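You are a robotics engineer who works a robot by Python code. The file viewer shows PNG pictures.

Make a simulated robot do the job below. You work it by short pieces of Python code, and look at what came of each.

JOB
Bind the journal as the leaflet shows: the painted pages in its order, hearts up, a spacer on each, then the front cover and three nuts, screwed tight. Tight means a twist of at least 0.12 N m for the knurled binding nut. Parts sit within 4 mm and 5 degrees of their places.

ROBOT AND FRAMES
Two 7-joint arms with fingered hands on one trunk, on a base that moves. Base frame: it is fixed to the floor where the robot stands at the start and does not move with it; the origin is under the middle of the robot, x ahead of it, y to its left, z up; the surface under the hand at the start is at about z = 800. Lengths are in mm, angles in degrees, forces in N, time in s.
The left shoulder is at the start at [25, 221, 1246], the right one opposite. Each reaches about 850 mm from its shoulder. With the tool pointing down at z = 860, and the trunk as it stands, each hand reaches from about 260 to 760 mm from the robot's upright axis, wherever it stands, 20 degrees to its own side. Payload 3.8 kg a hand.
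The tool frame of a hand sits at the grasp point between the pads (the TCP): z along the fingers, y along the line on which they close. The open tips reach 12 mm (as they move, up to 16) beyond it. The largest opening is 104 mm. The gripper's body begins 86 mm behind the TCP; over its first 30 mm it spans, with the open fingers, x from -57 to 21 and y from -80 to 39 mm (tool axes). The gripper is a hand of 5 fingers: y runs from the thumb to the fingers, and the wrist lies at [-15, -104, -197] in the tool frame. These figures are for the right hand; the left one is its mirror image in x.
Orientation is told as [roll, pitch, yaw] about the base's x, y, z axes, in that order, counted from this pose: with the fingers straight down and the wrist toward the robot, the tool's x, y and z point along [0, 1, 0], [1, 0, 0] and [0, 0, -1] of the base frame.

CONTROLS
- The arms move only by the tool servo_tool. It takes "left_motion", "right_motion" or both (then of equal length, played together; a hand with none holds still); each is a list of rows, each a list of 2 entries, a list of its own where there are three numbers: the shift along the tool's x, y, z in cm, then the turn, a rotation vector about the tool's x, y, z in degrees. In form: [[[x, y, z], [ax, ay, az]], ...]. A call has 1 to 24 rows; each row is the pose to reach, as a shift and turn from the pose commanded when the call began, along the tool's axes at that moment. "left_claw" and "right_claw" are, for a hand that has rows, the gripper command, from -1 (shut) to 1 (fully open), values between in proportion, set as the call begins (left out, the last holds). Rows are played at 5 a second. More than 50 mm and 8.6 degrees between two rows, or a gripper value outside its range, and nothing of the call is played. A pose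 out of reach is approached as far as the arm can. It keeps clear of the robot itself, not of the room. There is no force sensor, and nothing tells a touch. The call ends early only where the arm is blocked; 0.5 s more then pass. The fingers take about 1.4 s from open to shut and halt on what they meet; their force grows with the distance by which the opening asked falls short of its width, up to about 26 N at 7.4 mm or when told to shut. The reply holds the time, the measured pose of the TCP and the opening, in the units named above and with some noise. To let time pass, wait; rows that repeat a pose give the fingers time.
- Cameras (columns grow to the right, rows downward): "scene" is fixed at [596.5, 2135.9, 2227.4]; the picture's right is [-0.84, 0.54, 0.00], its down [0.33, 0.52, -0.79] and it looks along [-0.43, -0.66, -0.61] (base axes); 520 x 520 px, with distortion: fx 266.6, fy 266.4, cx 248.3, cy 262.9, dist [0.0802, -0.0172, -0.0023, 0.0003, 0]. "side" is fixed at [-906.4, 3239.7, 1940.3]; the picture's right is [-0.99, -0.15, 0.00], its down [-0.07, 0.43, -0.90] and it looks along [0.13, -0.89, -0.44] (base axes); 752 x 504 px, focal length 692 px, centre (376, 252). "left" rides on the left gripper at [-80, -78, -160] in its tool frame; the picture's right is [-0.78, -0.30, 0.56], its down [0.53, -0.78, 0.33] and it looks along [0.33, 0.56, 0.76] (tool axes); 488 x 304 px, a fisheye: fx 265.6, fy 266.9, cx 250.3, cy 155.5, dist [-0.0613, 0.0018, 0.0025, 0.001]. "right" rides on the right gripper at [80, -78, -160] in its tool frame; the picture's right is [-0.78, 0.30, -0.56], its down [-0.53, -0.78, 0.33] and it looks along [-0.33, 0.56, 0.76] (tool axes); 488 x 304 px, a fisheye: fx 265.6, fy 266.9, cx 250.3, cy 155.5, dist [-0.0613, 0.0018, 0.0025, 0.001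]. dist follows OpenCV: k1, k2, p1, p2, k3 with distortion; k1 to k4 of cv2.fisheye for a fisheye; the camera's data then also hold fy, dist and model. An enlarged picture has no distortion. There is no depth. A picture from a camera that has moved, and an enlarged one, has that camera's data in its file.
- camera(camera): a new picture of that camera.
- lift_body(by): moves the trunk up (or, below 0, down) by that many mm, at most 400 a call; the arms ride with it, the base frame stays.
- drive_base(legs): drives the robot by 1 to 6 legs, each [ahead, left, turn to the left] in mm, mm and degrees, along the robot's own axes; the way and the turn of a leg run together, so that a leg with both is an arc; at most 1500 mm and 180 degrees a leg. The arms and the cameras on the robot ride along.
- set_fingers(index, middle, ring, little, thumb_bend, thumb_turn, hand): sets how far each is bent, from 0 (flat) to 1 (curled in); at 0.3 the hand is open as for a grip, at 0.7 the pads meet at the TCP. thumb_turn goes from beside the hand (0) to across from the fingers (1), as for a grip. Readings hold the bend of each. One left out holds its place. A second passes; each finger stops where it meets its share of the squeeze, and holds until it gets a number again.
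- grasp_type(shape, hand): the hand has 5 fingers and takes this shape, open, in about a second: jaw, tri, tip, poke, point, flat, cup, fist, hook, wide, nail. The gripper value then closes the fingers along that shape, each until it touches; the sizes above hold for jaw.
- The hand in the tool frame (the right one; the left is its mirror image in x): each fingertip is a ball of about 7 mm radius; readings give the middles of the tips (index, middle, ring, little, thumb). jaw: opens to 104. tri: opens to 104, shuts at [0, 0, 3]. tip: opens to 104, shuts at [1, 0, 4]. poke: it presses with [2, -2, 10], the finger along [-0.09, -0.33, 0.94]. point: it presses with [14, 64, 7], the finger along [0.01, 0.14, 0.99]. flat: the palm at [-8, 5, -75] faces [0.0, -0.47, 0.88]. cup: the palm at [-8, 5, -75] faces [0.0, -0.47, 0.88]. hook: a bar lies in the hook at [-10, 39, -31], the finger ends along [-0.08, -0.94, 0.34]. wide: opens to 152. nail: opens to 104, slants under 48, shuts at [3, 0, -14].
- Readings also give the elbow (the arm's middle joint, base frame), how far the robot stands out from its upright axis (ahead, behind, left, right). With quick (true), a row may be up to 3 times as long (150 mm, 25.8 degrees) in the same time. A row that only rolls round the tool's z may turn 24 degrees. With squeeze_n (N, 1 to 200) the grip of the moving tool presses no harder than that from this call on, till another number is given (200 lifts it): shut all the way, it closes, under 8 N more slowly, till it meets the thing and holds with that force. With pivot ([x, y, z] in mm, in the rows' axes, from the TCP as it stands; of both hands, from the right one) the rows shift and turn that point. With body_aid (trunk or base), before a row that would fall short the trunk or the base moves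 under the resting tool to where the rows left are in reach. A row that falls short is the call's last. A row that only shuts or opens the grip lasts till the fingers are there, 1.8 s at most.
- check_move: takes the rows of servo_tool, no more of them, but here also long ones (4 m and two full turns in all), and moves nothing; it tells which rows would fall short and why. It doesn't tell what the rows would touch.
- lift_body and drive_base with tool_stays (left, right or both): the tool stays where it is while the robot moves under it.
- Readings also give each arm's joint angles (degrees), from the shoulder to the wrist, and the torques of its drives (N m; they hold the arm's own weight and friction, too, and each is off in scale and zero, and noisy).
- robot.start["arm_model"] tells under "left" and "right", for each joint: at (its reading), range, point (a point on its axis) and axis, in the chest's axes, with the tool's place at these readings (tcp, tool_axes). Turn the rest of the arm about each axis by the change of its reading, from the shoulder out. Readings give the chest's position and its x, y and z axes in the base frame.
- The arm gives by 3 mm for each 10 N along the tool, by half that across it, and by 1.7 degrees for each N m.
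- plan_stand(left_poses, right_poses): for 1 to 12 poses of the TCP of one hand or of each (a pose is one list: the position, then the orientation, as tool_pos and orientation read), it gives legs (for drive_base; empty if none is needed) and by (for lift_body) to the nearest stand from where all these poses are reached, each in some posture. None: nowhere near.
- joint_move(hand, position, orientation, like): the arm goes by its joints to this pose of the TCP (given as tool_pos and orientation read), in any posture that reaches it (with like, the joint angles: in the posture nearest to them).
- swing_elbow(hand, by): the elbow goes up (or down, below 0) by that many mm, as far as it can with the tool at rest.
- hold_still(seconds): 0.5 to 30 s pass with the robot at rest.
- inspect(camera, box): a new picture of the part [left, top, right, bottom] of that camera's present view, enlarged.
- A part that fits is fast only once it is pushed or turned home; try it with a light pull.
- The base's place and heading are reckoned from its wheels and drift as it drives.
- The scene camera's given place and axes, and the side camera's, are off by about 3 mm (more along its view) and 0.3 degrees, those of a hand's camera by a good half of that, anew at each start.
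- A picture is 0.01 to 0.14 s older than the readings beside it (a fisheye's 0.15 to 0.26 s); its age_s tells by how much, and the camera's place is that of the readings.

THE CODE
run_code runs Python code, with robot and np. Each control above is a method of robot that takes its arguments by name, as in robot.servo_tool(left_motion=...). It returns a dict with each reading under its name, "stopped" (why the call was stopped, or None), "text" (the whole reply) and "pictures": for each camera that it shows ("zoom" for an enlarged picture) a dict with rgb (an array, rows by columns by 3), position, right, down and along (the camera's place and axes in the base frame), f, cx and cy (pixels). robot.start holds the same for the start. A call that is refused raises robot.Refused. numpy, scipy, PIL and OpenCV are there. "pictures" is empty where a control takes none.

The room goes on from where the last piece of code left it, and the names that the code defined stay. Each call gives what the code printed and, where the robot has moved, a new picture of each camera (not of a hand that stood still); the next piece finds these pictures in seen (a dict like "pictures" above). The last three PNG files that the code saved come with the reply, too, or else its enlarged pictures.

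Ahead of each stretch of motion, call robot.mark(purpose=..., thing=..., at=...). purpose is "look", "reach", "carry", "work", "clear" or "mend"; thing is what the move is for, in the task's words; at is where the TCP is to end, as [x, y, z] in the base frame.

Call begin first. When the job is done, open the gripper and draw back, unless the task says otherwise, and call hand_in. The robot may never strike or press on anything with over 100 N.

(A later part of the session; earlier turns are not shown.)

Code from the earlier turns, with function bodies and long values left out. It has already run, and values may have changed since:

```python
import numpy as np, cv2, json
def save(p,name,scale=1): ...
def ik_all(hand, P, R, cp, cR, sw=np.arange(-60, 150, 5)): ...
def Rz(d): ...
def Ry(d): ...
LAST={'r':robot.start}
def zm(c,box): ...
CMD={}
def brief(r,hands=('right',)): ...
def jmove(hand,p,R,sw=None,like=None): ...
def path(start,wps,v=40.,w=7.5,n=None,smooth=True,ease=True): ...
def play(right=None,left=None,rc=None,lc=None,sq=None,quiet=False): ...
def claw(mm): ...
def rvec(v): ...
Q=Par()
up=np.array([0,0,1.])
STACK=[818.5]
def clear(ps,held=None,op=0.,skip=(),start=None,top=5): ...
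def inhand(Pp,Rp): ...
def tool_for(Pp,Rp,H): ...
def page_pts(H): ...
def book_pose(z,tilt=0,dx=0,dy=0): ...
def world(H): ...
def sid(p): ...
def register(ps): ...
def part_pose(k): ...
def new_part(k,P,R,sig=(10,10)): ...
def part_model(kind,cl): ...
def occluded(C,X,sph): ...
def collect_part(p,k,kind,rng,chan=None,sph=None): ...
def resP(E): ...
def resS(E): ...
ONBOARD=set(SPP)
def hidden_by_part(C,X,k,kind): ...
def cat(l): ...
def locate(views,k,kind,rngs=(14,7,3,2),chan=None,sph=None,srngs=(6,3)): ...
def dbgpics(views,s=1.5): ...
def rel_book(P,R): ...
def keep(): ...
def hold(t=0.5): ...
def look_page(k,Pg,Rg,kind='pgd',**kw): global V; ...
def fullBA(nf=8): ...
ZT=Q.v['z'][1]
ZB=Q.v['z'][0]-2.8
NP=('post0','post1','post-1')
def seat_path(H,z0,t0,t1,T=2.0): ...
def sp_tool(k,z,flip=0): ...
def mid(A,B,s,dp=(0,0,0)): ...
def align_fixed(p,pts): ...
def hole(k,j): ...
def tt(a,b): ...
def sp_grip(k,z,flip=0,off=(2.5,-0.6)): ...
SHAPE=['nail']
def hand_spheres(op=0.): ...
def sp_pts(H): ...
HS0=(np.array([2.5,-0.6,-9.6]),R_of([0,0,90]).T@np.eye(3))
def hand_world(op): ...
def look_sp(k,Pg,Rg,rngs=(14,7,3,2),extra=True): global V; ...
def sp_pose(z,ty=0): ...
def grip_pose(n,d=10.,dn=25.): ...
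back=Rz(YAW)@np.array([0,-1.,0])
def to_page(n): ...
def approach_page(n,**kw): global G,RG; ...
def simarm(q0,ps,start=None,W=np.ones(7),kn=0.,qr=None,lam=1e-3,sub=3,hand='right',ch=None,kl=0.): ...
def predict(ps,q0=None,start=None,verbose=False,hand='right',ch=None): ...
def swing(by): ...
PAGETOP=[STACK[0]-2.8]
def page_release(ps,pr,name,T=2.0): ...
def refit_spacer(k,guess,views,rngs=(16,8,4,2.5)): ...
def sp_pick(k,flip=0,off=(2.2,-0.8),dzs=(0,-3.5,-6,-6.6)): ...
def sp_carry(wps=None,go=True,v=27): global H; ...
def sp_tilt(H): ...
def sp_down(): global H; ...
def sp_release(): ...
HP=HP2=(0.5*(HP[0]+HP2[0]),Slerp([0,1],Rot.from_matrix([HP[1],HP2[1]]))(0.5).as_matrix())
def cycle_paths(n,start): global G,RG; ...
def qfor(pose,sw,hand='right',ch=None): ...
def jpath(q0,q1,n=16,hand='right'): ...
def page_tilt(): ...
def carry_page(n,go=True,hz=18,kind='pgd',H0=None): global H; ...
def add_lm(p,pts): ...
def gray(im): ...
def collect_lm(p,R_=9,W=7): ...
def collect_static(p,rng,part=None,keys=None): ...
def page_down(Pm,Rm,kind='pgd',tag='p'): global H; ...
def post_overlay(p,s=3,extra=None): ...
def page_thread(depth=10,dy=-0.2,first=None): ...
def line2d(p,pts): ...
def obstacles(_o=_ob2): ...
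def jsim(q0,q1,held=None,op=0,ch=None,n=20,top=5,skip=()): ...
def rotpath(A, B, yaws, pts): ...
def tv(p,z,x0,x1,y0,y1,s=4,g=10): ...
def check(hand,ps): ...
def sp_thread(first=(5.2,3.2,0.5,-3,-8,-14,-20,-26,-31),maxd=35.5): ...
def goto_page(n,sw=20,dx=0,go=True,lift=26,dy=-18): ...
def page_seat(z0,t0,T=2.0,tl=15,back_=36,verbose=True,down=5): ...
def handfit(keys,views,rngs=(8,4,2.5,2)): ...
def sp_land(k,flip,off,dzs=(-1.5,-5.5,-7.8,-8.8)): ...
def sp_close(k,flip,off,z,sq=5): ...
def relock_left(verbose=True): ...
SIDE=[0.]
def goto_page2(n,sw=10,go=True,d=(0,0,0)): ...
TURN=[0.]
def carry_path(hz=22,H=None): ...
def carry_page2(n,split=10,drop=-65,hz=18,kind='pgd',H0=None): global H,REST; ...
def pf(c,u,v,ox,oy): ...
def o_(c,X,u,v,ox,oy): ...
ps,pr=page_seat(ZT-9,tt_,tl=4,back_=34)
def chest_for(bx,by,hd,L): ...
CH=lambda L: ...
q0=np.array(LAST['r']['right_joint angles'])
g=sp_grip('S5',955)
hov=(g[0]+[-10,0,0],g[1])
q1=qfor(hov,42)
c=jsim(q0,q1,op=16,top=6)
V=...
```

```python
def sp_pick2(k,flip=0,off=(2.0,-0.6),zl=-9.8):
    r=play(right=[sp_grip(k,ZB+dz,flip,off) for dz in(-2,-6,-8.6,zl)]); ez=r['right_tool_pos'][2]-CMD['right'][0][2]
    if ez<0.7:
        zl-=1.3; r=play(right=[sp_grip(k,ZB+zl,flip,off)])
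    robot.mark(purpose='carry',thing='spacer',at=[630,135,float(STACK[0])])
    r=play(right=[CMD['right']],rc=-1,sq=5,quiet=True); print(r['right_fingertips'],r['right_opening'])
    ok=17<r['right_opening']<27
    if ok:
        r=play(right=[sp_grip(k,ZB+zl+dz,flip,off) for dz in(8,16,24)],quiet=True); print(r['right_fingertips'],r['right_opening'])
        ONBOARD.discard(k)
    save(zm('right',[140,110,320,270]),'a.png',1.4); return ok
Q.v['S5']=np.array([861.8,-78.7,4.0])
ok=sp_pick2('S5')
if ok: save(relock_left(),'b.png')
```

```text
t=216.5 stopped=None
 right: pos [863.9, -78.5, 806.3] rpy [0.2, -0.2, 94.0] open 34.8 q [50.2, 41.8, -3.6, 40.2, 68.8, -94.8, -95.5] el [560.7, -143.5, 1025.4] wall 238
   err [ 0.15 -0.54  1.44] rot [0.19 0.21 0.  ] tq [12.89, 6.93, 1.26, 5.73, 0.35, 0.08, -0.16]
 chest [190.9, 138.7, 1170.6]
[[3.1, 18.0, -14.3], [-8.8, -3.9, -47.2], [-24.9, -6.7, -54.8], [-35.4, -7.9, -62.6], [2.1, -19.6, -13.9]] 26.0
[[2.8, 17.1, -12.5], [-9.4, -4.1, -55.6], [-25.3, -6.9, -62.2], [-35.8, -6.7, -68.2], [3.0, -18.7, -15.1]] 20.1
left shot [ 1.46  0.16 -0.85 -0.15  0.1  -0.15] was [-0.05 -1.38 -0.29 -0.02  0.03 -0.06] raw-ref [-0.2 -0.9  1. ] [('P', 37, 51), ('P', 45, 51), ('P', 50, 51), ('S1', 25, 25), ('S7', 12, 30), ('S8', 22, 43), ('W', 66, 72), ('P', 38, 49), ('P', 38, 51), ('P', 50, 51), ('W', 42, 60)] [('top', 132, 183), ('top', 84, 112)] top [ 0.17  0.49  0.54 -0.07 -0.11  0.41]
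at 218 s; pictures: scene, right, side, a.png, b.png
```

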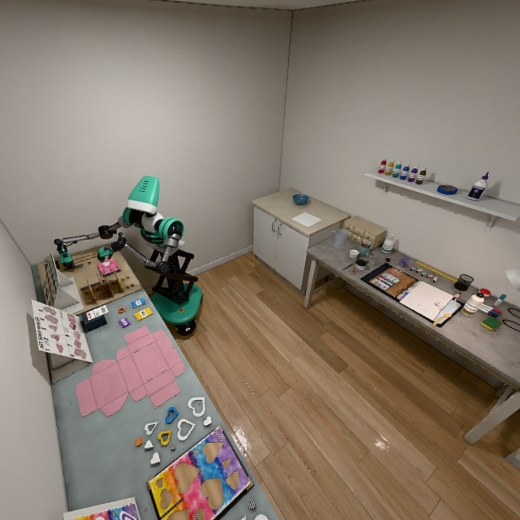

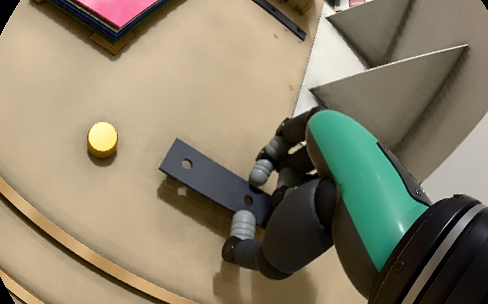

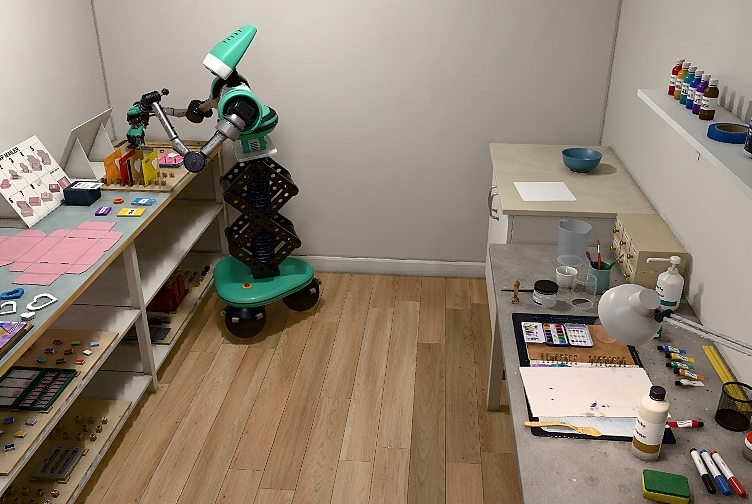

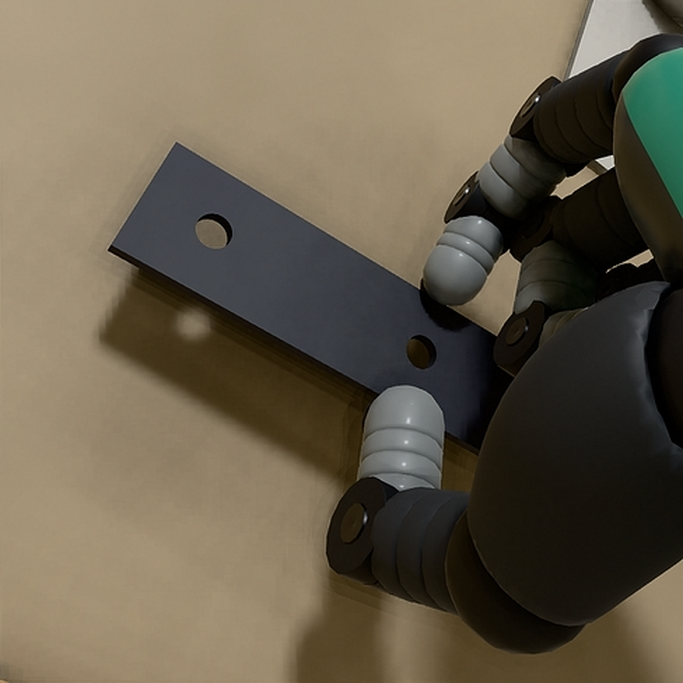

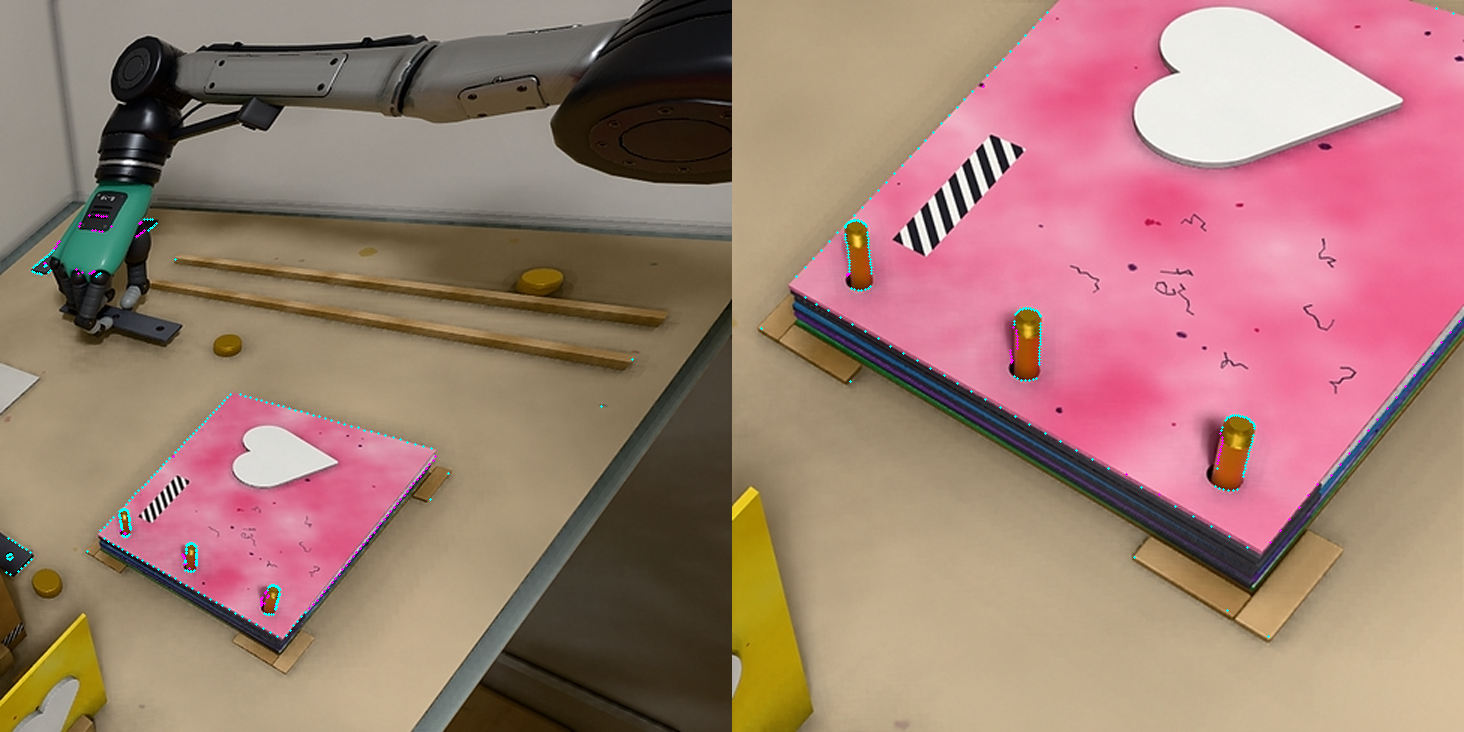

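```python
HS1=(np.array([-0.7,-0.8,-8.8]),HS0[1]@rvec(np.array([0,-6.0,0])))
print(sp_tilt(HS1))
res=sp_carry()
if res:
    e=sp_down(); print(e)
```

```text
-6.000000000000001
clear: part-post-1 8@14.0, part-post0 11@14.0, part-post1 14@14.0, hand-post0 15@13.0, part-board 17@0.2, hand-board 24@0.2
predict: margin 13 (joint 6, row 3) wall 206 elbow z min 919 max step 9 end [ 12  31  -1 121  66 -96 -39] [ 436 -160  919]
check 14 every row is in reach
t=221.7 stopped=None
 right: pos [627.7, 135.5, 870.6] rpy [2.5, -0.3, 93.6] open 20.3 q [12.0, 31.5, -0.9, 121.1, 66.2, -95.0, -39.3] el [436.0, -161.1, 918.4] wall 228
   err [ 0.94  0.21 -1.47] rot [ 0.3   0.02 -0.06] tq [8.15, 3.91, 3.45, 6.69, 0.7, 0.52, -0.07]
 chest [192.1, 139.4, 1171.1]
[[2.3, 17.3, -13.9], [-9.3, -2.7, -56.7], [-25.2, -4.7, -64.6], [-36.3, -6.4, -69.2], [3.5, -19.0, -14.0]] 20.3
inliers [('l', 'top', 31, 48), ('l', 'sA', 37, 49), ('l', 'top', 87, 93), ('l', 'sA', 50, 61), ('r', 'top', 10, 14), ('r', 'sA', 93, 96), ('r', 'top', 40, 46), ('r', 'sA', 93, 98)] static 319
  ('L', 40) [-0.14 -0.31  0.14  0.01  0.02  0.05]
  ('R', 40) [ 1.8  -1.32  0.35 -0.01 -0.02 -0.02]
  top [-0.4   0.04  0.43 -0.12  0.01  0.1 ]
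  sd [0.25 0.48 0.74 0.65 0.29 0.16]
holes - post tops [[-1.39, -0.32, 11.44], [-1.43, -0.73, 13.42], [-1.47, -1.13, 15.39]] rot [ 0.58 -2.27 -0.45]
in hand [ 0.71 -1.53 -8.15] [ 0.59 -4.77 -0.44]
[[2.3, 17.3, -13.9], [-9.3, -2.7, -56.7], [-25.2, -4.7, -64.6], [-36.3, -6.4, -69.2], [3.5, -19.0, -14.0]]
inliers [('l', 'top', 32, 46), ('l', 'sB', 30, 51), ('l', 'top', 91, 97), ('l', 'sB', 44, 62), ('r', 'top', 10, 14), ('r', 'sB', 88, 94), ('r', 'top', 41, 44), ('r', 'sB', 91, 97)] static 291
  ('L', 41) [-0.07 -0.13  0.15  0.02 -0.01 -0.  ]
  ('R', 41) [ 2.29 -1.03  0.41 -0.   -0.04 -0.02]
  top [-0.4  -0.    0.3  -0.12  0.12  0.1 ]
  sd [0.24 0.49 0.76 0.7  0.32 0.17]
holes - post tops [[0.2, 0.07, 4.86], [0.17, -0.05, 6.62], [0.14, -0.17, 8.38]] rot [-0.49 -2.03 -0.14]
holes - post tops [[0.2, 0.07, 4.86], [0.17, -0.05, 6.62], [0.14, -0.17, 8.38]] rot [-0.49 -2.03 -0.14]
0.20102742864124679
at 224 s; pictures: scene, right, side, a.png
```

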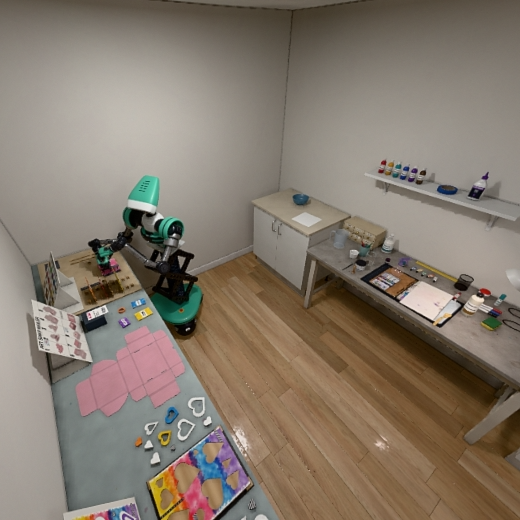

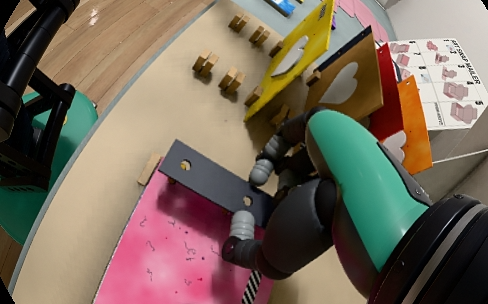

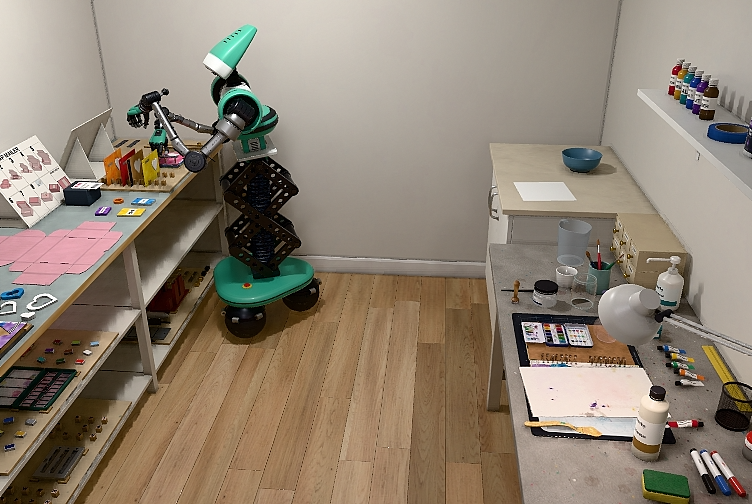

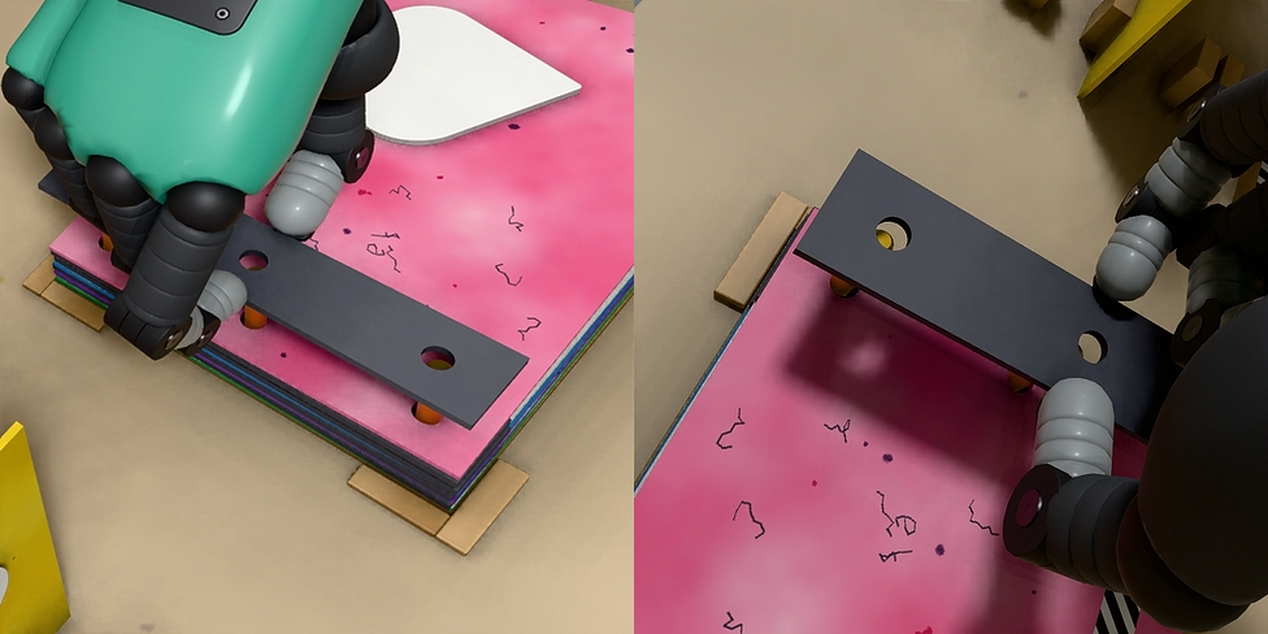

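```python
STACK[0]+=0.3; PAGETOP[0]=STACK[0]
sp_thread(first=(4.4,1.8,-1.5,-6,-11,-16),maxd=29)
```

```text
t=225.3 stopped=None
 right: pos [627.9, 137.5, 837.0] rpy [2.6, 0.0, 94.5] open 20.5 q [9.6, 31.2, -2.6, 117.9, 64.4, -91.2, -43.7] el [426.4, -160.3, 919.5] wall 229
   err [-0.01  1.37 -0.5 ] rot [ 0.11 -0.19  0.24] tq [8.26, 3.75, 2.59, 6.81, 0.64, 0.53, -0.06]
 chest [192.1, 139.2, 1171.1]
[[2.3, 17.3, -13.9], [-9.3, -2.7, -56.7], [-25.2, -4.7, -64.6], [-36.3, -6.4, -69.2], [3.5, -19.0, -14.0]] 20.5 zend -20.871077040692853
at 225 s; pictures: scene, right, side, b.png
```

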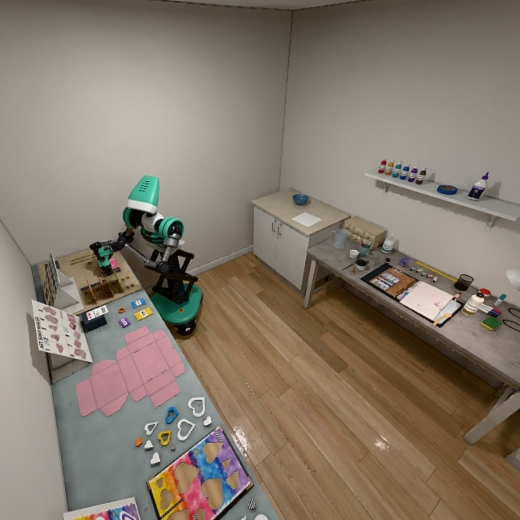

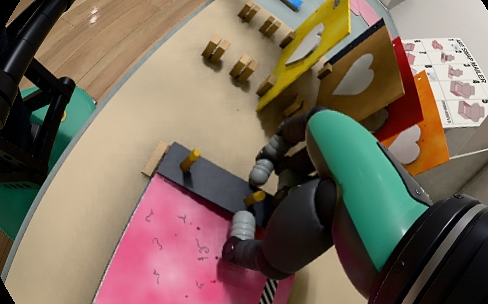

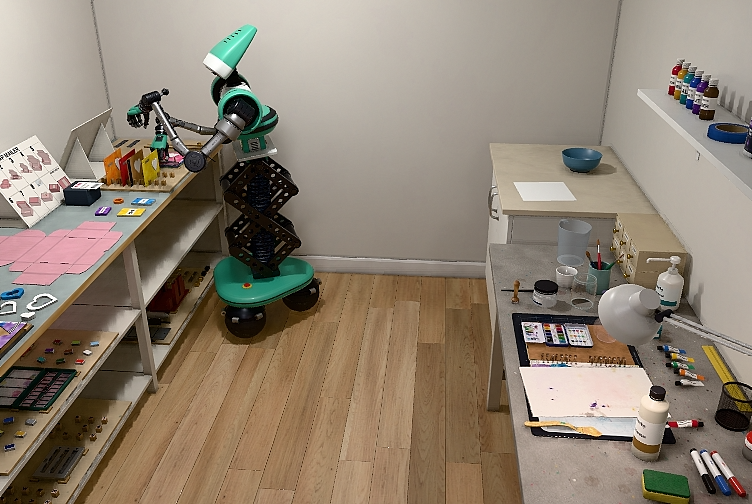

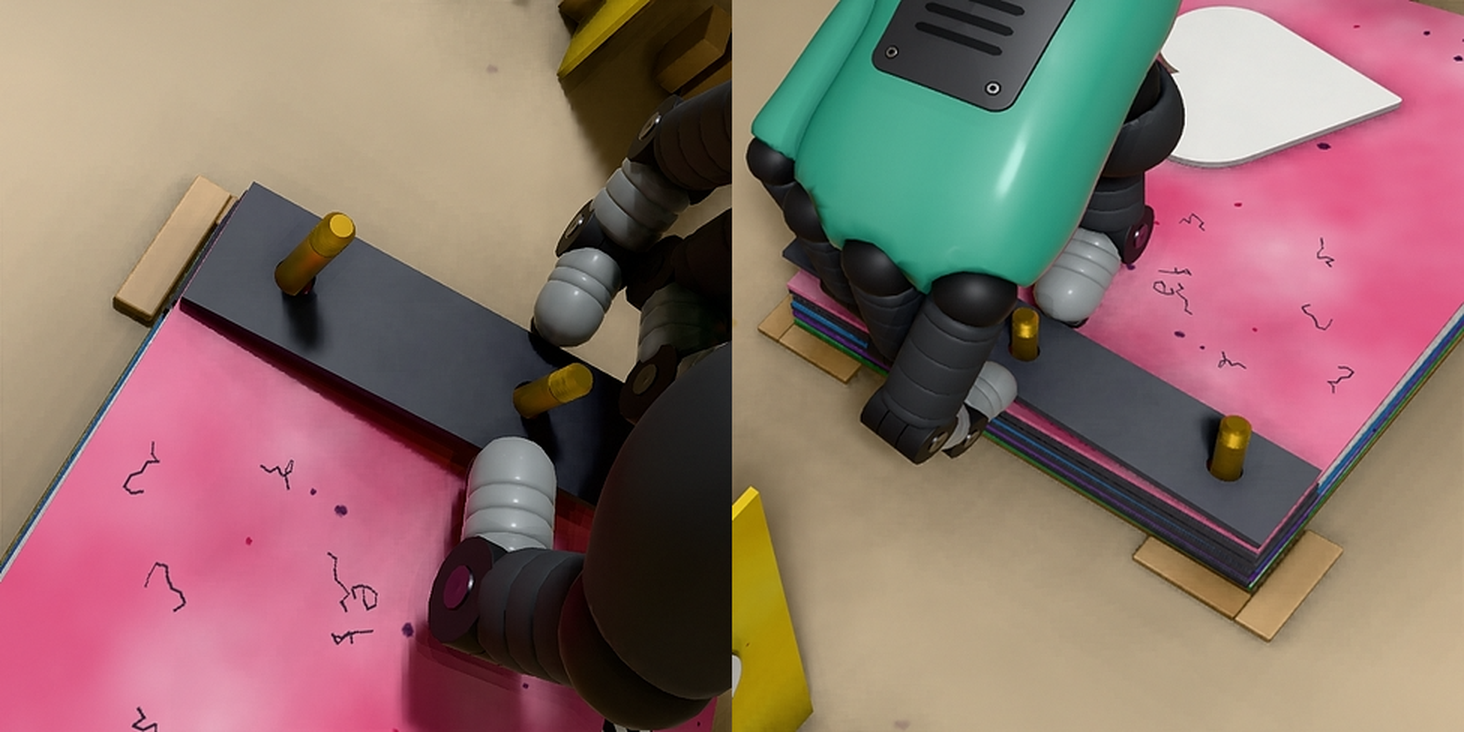

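```python
sp_release(); STACK[0]+=0.2
SIDE[0]=0; TURN[0]=0
for sw in(15,22): goto_page('red',sw=sw,go=False,dy=-20,lift=30)
```

```text
5
clear: hand-post0 3@0.2, hand-post1 12@0.2, hand-board 32@0.2, hand-post-1 42@0.2, hand-yellow 47@0.2
predict: margin 16 (joint 6, row 5) wall 221 elbow z min 919 max step 2 end [ 13  34   3 123  71 -99 -38] [ 442 -167  929]
clear: hand-cover 31@8.0, hand-red 35@10.0, hand-post0 37@0.2, hand-yellow 50@3.0, hand-post1 54@5.0
joint path z [896, 898, 903, 909, 917, 926, 935, 943, 951]
predict: margin 10 (joint 6, row 36) wall 132 elbow z min 874 max step 8 end [  -7   49   27  103   80 -105   92] [ 403 -259  983]
5
clear: hand-post0 3@0.2, hand-post1 12@0.2, hand-board 32@0.2, hand-post-1 42@0.2, hand-yellow 47@0.2
predict: margin 16 (joint 6, row 5) wall 221 elbow z min 919 max step 2 end [ 13  34   3 123  71 -99 -38] [ 442 -167  929]
clear: hand-cover 33@8.0, hand-post0 35@3.8, hand-red 36@10.0, hand-yellow 51@3.0, hand-post1 52@5.5
joint path z [896, 897, 900, 906, 913, 922, 931, 941, 951]
predict: margin 16 (joint 6, row 36) wall 112 elbow z min 877 max step 8 end [-12  55  26 103  86 -99  92] [ 404 -278 1010]
at 227 s; pictures: scene, right, side
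```

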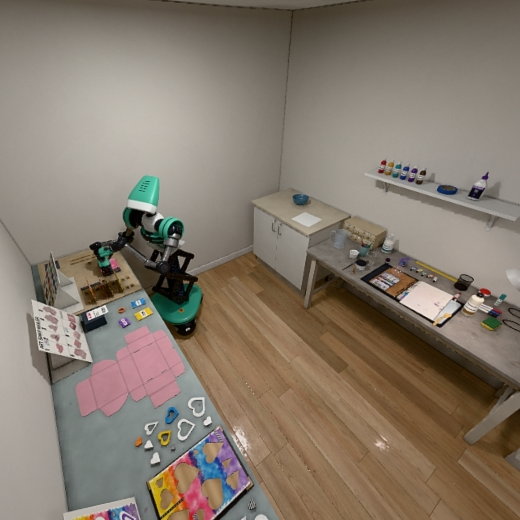

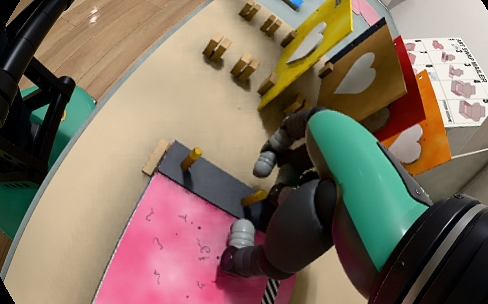

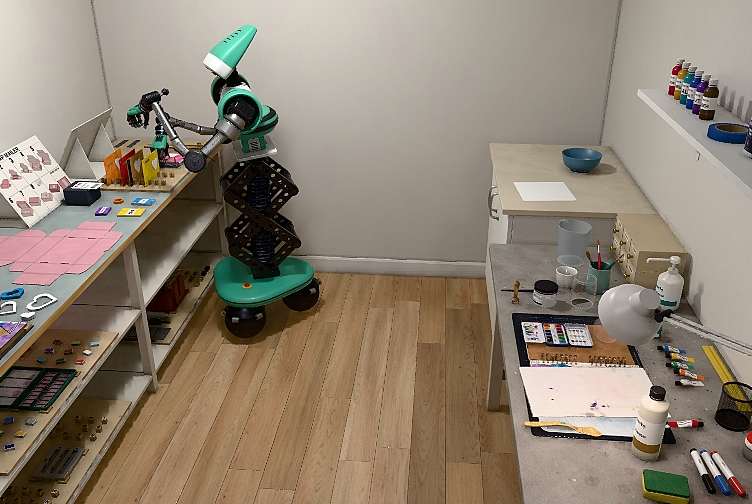

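```python
if goto_page('red',sw=17,dy=-20,lift=30): approach_page('red',d=11.5)
```

```text
5
clear: hand-post0 3@0.2, hand-post1 12@0.2, hand-board 32@0.2, hand-post-1 42@0.2, hand-yellow 47@0.2
predict: margin 16 (joint 6, row 5) wall 221 elbow z min 919 max step 2 end [ 13  34   3 123  71 -99 -38] [ 442 -167  929]
clear: hand-cover 31@8.0, hand-red 35@10.0, hand-post0 37@3.5, hand-yellow 50@3.0, hand-post1 53@5.2
joint path z [896, 898, 902, 908, 916, 925, 934, 943, 951]
predict: margin 11 (joint 6, row 36) wall 126 elbow z min 874 max step 8 end [  -9   51   27  103   82 -104   92] [ 403 -265  991]
t=230.9 stopped=None
 right: pos [723.7, 180.5, 951.8] rpy [70.1, -5.9, 3.8] open 35.4 q [-7.6, 54.7, -3.3, 122.6, 53.9, -15.2, 69.8] el [410.4, -267.4, 995.3] wall 123
   err [ 0.91 -0.72  0.1 ] rot [0.09 0.11 0.11] tq [7.46, 6.64, 4.76, 6.18, 0.13, 1.02, -0.05]
 chest [192.1, 139.3, 1171.6]
check 11 every row is in reach
t=234.6 stopped=None
 right: pos [718.1, 261.0, 920.1] rpy [70.0, -5.8, 3.9] open 10.5 q [4.3, 35.2, -14.7, 116.3, 38.7, -23.3, 68.0] el [407.6, -183.2, 922.6] wall 207
   err [0.44 0.45 0.4 ] rot [-0.01  0.2   0.2 ] tq [8.63, 3.55, 2.87, 7.21, 0.03, 1.15, -0.1]
 chest [192.0, 139.3, 1171.5]
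[[6.1, 12.3, 3.9], [-11.1, 12.2, 3.5], [-26.9, 12.7, 0.0], [-41.9, 15.7, -11.8], [-0.4, -12.8, 2.6]]
at 235 s; pictures: scene, right, side, a.png
```

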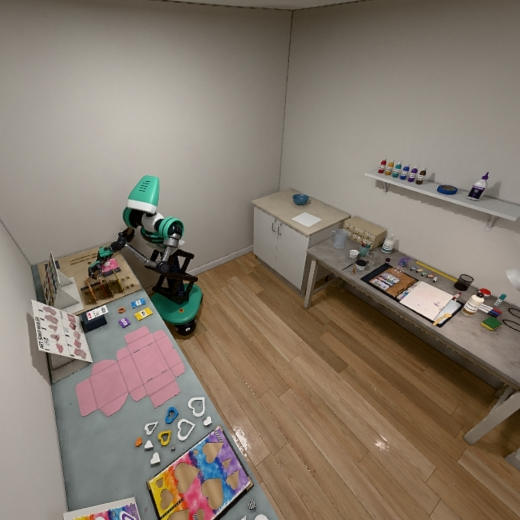

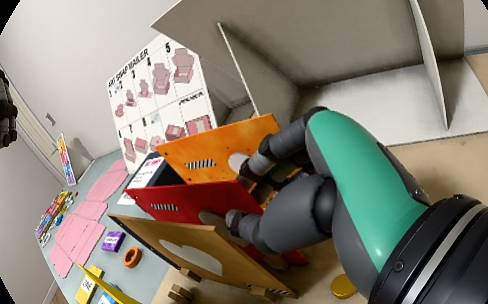

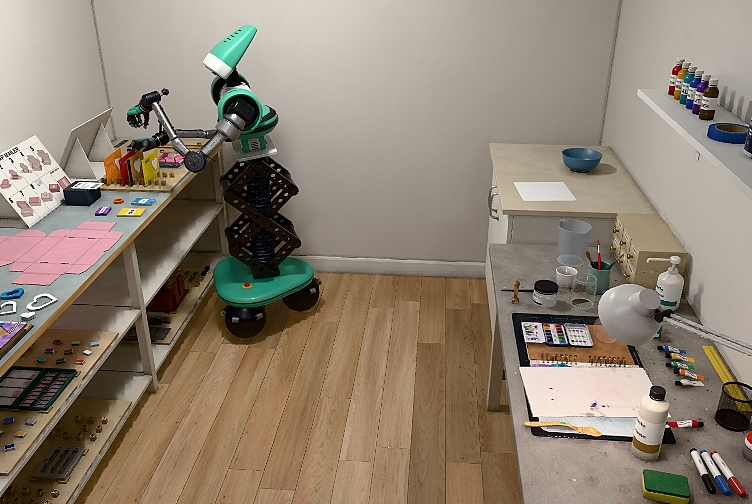

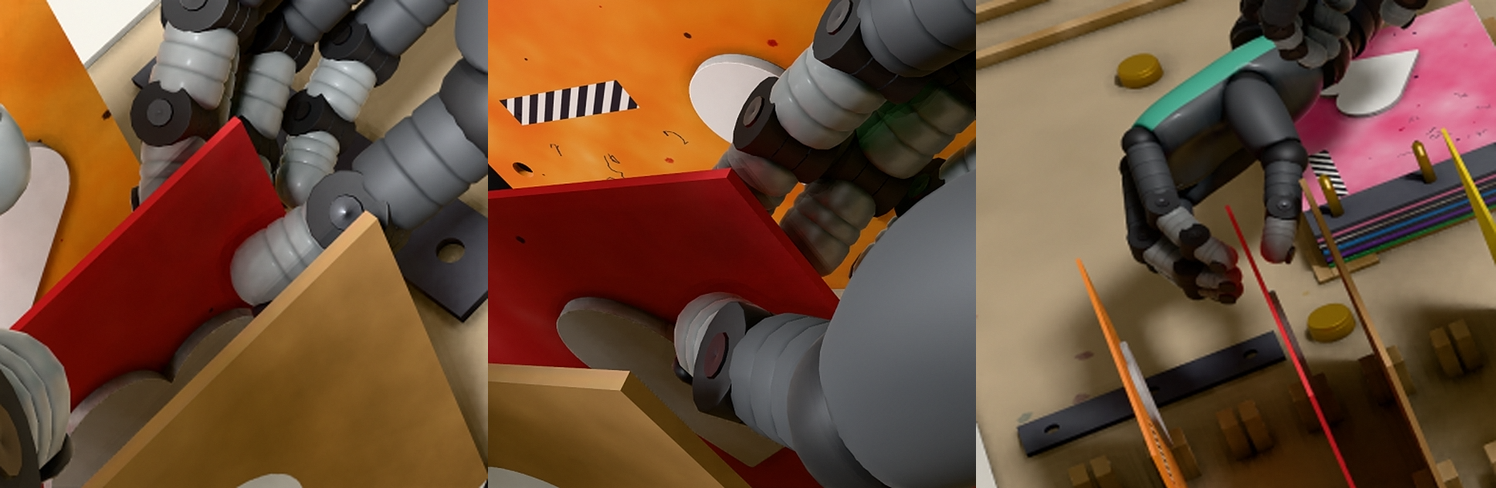

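```python
pr=carry_path(18,HP); o=predict(pr,verbose=True)
HP2=(HP[0]-HP[1][:,1]*1.5,HP[1])
```

```text
1 [  4  35 -14 117  38 -24  68] [ 407 -182  922] 208
    2 [  5  35 -13 118  38 -26  69] [ 409 -182  923] 208
    3 [  4  38 -10 122  40 -29  71] [ 413 -194  932] 196
    4 [  1  43  -6 124  45 -28  71] [ 414 -217  949] 173
    5 [ -4  49  -1 126  52 -25  70] [ 411 -246  973] 144
    6 [-12  57   6 126  61 -19  67] [ 406 -276 1008] 115
    7 [-26  66  17 126  76 -10  60] [ 405 -304 1058] 87
    8 [-35  63  28 125 106 -13  30] [ 381 -311 1061] 81
    9 [-34  56  32 123 110 -22  23] [ 357 -305 1037] 89
    10 [-37  57  36 123 111 -25  27] [ 354 -309 1045] 85
    11 [-41  59  40 122 111 -29  35] [ 357 -315 1060] 78
    12 [-44  61  44 121 111 -33  42] [ 359 -319 1072] 74
    13 [-47  62  46 120 112 -37  48] [ 362 -322 1081] 71
    14 [-48  64  48 119 113 -42  53] [ 366 -323 1088] 70
    15 [-50  65  49 118 114 -46  57] [ 371 -324 1094] 69
    16 [-51  67  49 115 116 -50  61] [ 377 -324 1100] 68
    17 [-51  69  49 113 119 -54  64] [ 385 -324 1105] 68
    18 [-52  71  48 110 122 -58  66] [ 393 -323 1111] 68
    19 [-53  73  46 106 126 -62  68] [ 404 -321 1117] 69
    20 [-53  77  43 102 130 -64  69] [ 417 -318 1124] 72
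    21 [-54  80  39  98 134 -66  69] [ 430 -315 1130] 75
    22 [-54  81  38  96 136 -67  68] [ 437 -312 1134] 77
predict: margin 12 (joint 1, row 22) wall 68 elbow z min 922 max step 30 end [-54  81  38  96 136 -67  68] [ 437 -312 1134]
at 235 s; pictures: none, as the robot has not moved
```

```python
swing(-42)
res=carry_page2('red',H0=HP2,split=9,drop=-40)
if res: Pm,Rm=res
```

```text
t=235.6 stopped=None
 right: pos [717.8, 261.2, 919.8] rpy [70.0, -5.8, 3.9] open 10.5 q [1.1, 18.1, -4.3, 116.4, 48.1, -34.3, 44.3] el [360.3, -121.8, 888.9] wall 271
   err [0.14 0.65 0.1 ] rot [-0.01  0.2   0.2 ] tq [7.5, 2.3, 1.59, 8.66, 0.22, 0.89, -0.1]
 chest [191.9, 139.7, 1170.8]
clear: part-post-1 17@18.0, part-post0 17@18.0, part-post1 17@18.0, hand-stack 19@18.0, part-cover 27@0.2, part-blocks 31@0.2, hand-board 32@18.0
predict: margin 17 (joint 4, row 6) wall 180 elbow z min 886 max step 8 end [-14  30  30 124  86 -48  30] [ 334 -215  928]
check 9 every row is in reach
[[5.7, 7.4, 4.1], [-10.5, 5.2, 4.4], [-26.7, 4.3, 1.0], [-43.2, 5.3, -12.4], [0.2, -5.7, 3.4]]
t=238.8 stopped=None
 right: pos [730.0, 70.4, 994.7] rpy [70.1, -6.0, 3.8] open 0.0 q [-13.5, 30.4, 30.2, 123.5, 86.2, -48.4, 29.8] el [336.0, -216.2, 926.6] wall 178
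   err [-0.24  0.56  1.09] rot [0.1  0.01 0.11] tq [4.76, 6.6, 3.51, 6.94, 0.81, 0.75, -0.06]
 chest [192.2, 139.2, 1170.6]
predict: margin 21 (joint 4, row 1) wall 108 elbow z min 934 max step 8 end [-15  56  23  97 108 -88  82] [ 400 -282 1013]
check 13 every row is in reach
t=241.8 stopped=None
 right: pos [676.5, -17.8, 888.8] rpy [60.1, 80.8, -7.7] open 0.0 q [-14.4, 55.4, 23.3, 96.9, 106.8, -89.3, 82.5] el [398.7, -280.2, 1013.2] wall 111
   err [-0.32 -0.23  0.35] rot [-0.13  0.11  0.08] tq [6.35, 11.31, 5.27, 4.55, 1.13, -0.07, -0.02]
 chest [192.2, 139.3, 1170.6]
[[4.9, 7.5, 4.0], [-11.5, 4.1, 3.1], [-26.7, 1.8, -0.9], [-44.1, 3.6, -12.0], [1.3, -3.7, 2.2]]
inliers part [('l', 121, 135), ('l', 188, 191), ('r', 50, 54), ('r', 155, 164)] static [('l', 'W', 60), ('l', 'S7', 86), ('l', 'S8', 59), ('l', 'W', 108), ('r', 'S1', 77), ('r', 'S1', 20)]
  ('L', 42) [-0.71 -0.49 -0.24  0.05 -0.06  0.04]
  ('R', 42) [ 0.46 -0.    1.    0.    0.03 -0.  ]
holes - post tops [[0.14, -0.32, 15.9], [-0.03, -0.57, 11.81], [-0.2, -0.82, 7.71]] rot [-4.77  4.72 -0.09]
at 242 s; pictures: scene, right, side, a.png
```

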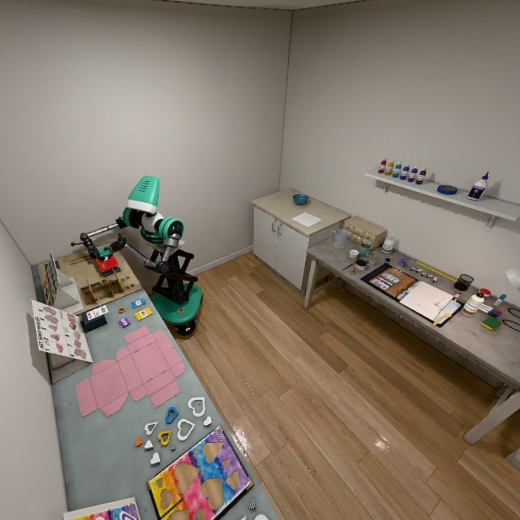

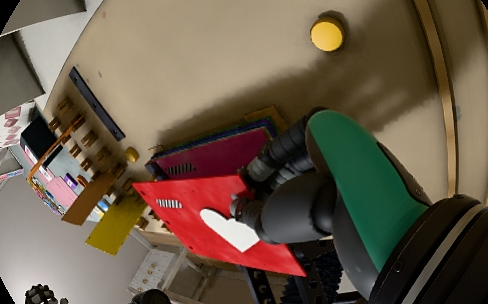

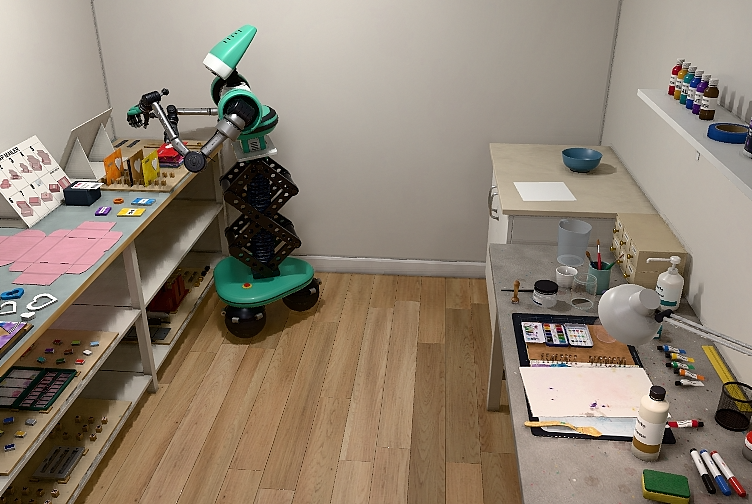

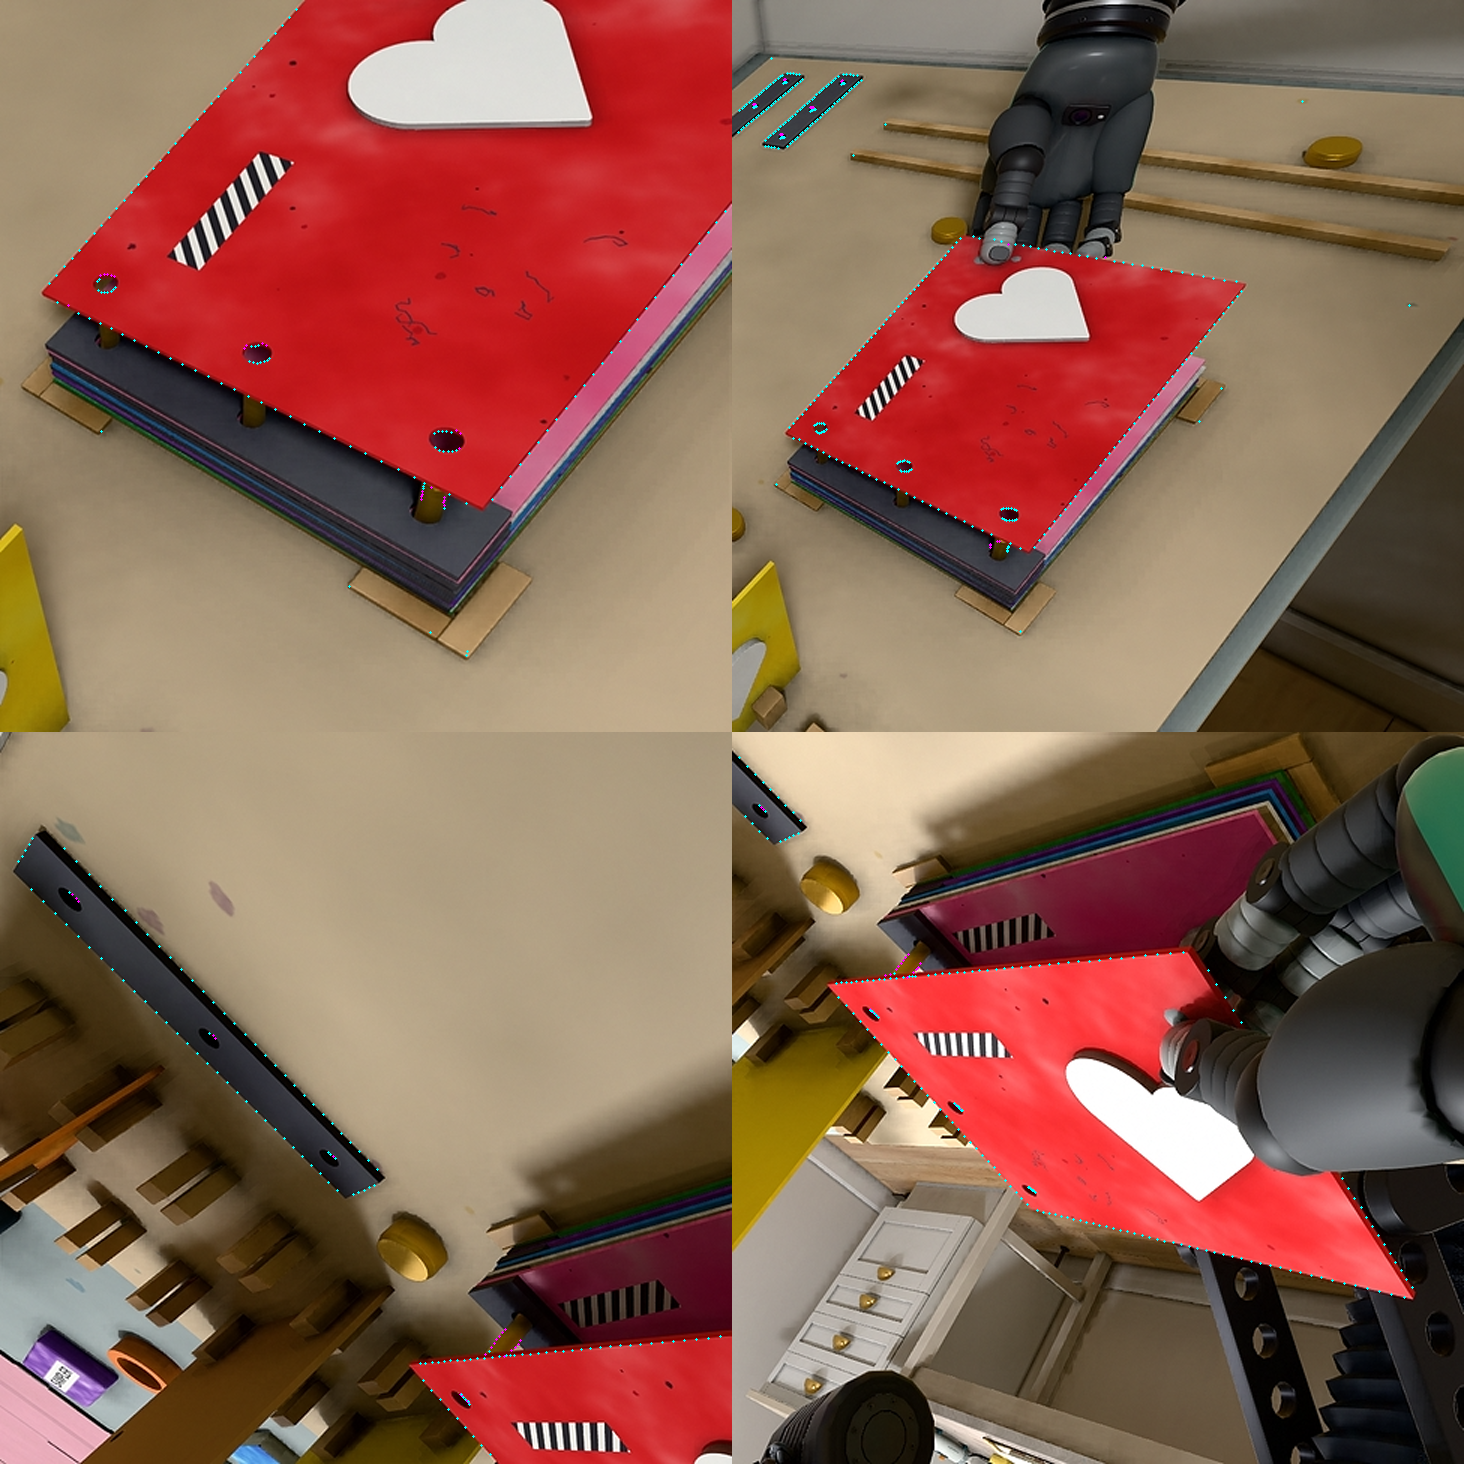

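```python
Hn=inhand(Pm,Rm); print(page_tilt())
c=clear([tool_for(*book_pose(ZT+5.5,page_tilt()),Hn),tool_for(*book_pose(ZT-9,page_tilt()+1.26),Hn)],skip=NP); predict([tool_for(*book_pose(ZT+5.5,page_tilt()),Hn)])
if c>3:
    Pm,Rm=page_down(Pm,Rm); save(np.hstack([V[0]['rgb'],V[3]['rgb']]),'a.png',1.4)
```

```text
4.43075932827115
clear: hand-stack 5@2.0, hand-board 16@2.0, hand-N2 28@2.0, hand-rails 52@2.0, hand-wall 100@0.2
predict: margin 28 (joint 6, row 1) wall 112 elbow z min 1004 max step 4 end [-16  53  25  99 105 -87  79] [ 389 -279 1004]
t=243.0 stopped=None
 right: pos [677.0, -16.2, 884.4] rpy [66.2, 76.3, -1.6] open 0.0 q [-15.8, 53.3, 25.0, 98.4, 104.9, -87.1, 79.0] el [389.4, -279.1, 1005.3] wall 112
   err [0.37 0.7  0.32] rot [ 0.07  0.22 -0.08] tq [4.75, 10.4, 5.4, 5.29, 1.07, 0.06, -0.02]
 chest [192.2, 139.4, 1170.6]
[[4.9, 7.5, 4.0], [-11.5, 4.1, 3.1], [-26.7, 1.8, -0.9], [-44.1, 3.6, -12.0], [0.3, -4.1, 3.4]]
inliers part [('l', 118, 139), ('l', 187, 188), ('r', 50, 55), ('r', 158, 164)] static [('l', 'W', 60), ('l', 'S7', 86), ('l', 'S8', 59), ('l', 'W', 108), ('r', 'S1', 77), ('r', 'S1', 26)]
  ('L', 43) [-0.13 -0.08 -0.01  0.01 -0.02 -0.01]
  ('R', 43) [-0.04  0.21  1.18  0.04  0.04  0.06]
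holes - post tops [[1.36, 0.24, 5.2], [1.36, 0.07, 5.52], [1.36, -0.1, 5.83]] rot [-4.3  -0.35 -0.21]
at 244 s; pictures: scene, right, side, a.png
```

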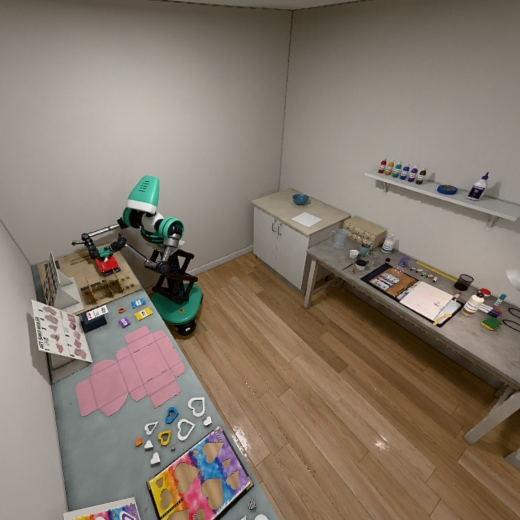

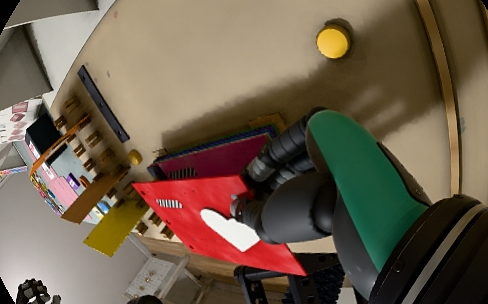

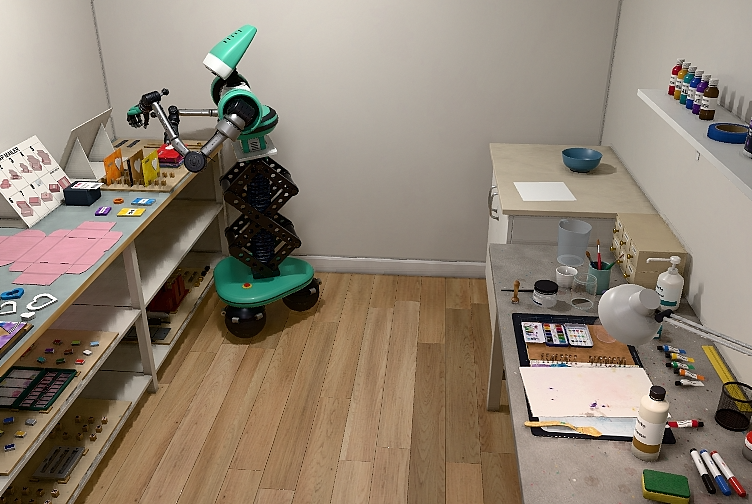

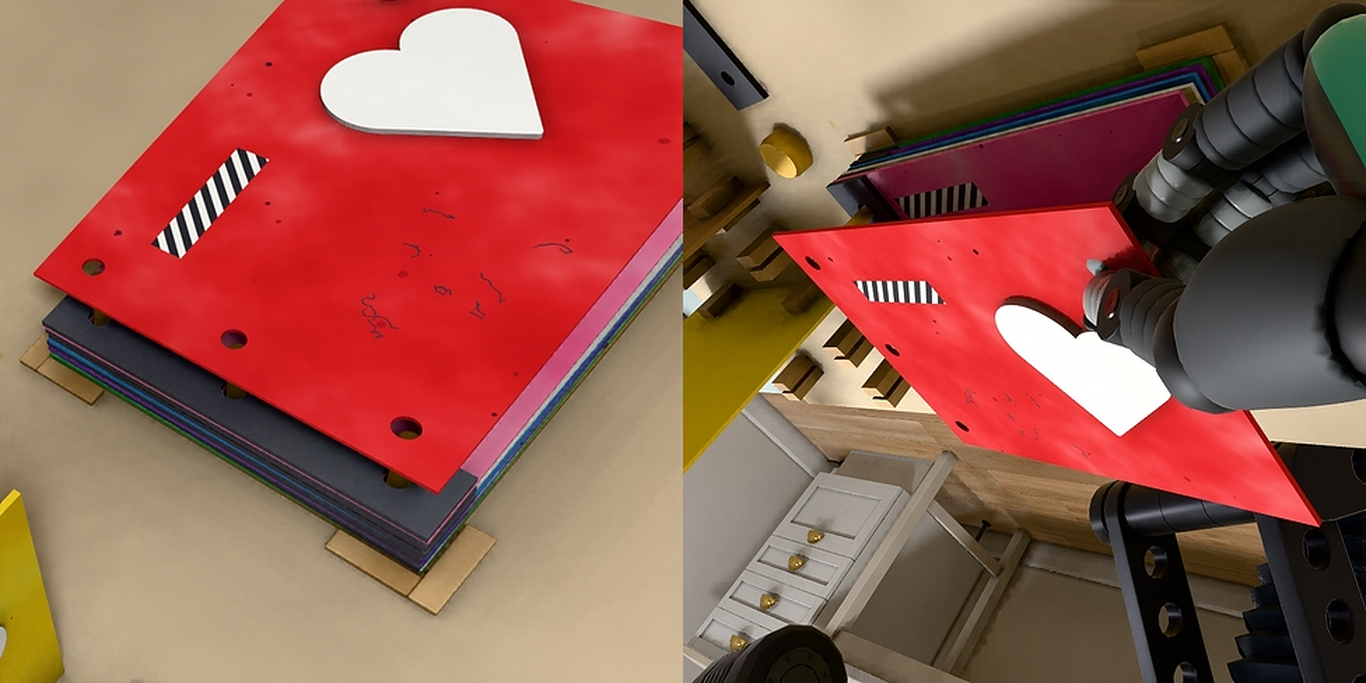

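```python
tt_=page_thread(depth=8,first=4.8); ps,pr=page_seat(ZT-8,tt_,tl=4,back_=35)
```

```text
t=245.0 stopped=None
 right: pos [676.1, -17.1, 872.3] rpy [60.8, 76.4, -6.8] open 0.0 q [-16.4, 54.2, 23.4, 98.0, 104.4, -85.5, 78.5] el [392.7, -280.8, 1009.1] wall 110
   err [ 0.24 -0.31 -1.5 ] rot [ 0.12  0.13 -0.23] tq [5.47, 10.12, 5.39, 4.86, 1.06, 0.07, -0.07]
 chest [192.1, 139.3, 1171.4]
[[4.9, 7.5, 4.0], [-11.5, 4.1, 3.1], [-26.7, 1.8, -0.9], [-44.1, 3.6, -12.0], [0.3, -4.1, 3.4]]
tilt 11.125117459458787 z 878.9588419716965
clear: part-spine 2@2.0, part-stack 5@2.0, hand-stack 6@0.2, hand-board 18@0.2, hand-N2 30@0.2
clear: hand-stack 5@1.0, hand-board 21@6.0, hand-N2 34@6.0, hand-rails 34@6.0, hand-wall 93@6.0
predict: margin 27 (joint 6, row 8) wall 98 elbow z min 1014 max step 2 end [-21  58  28  99 100 -88  81] [ 393 -293 1029]
at 245 s; pictures: scene, right, side, b.png
```

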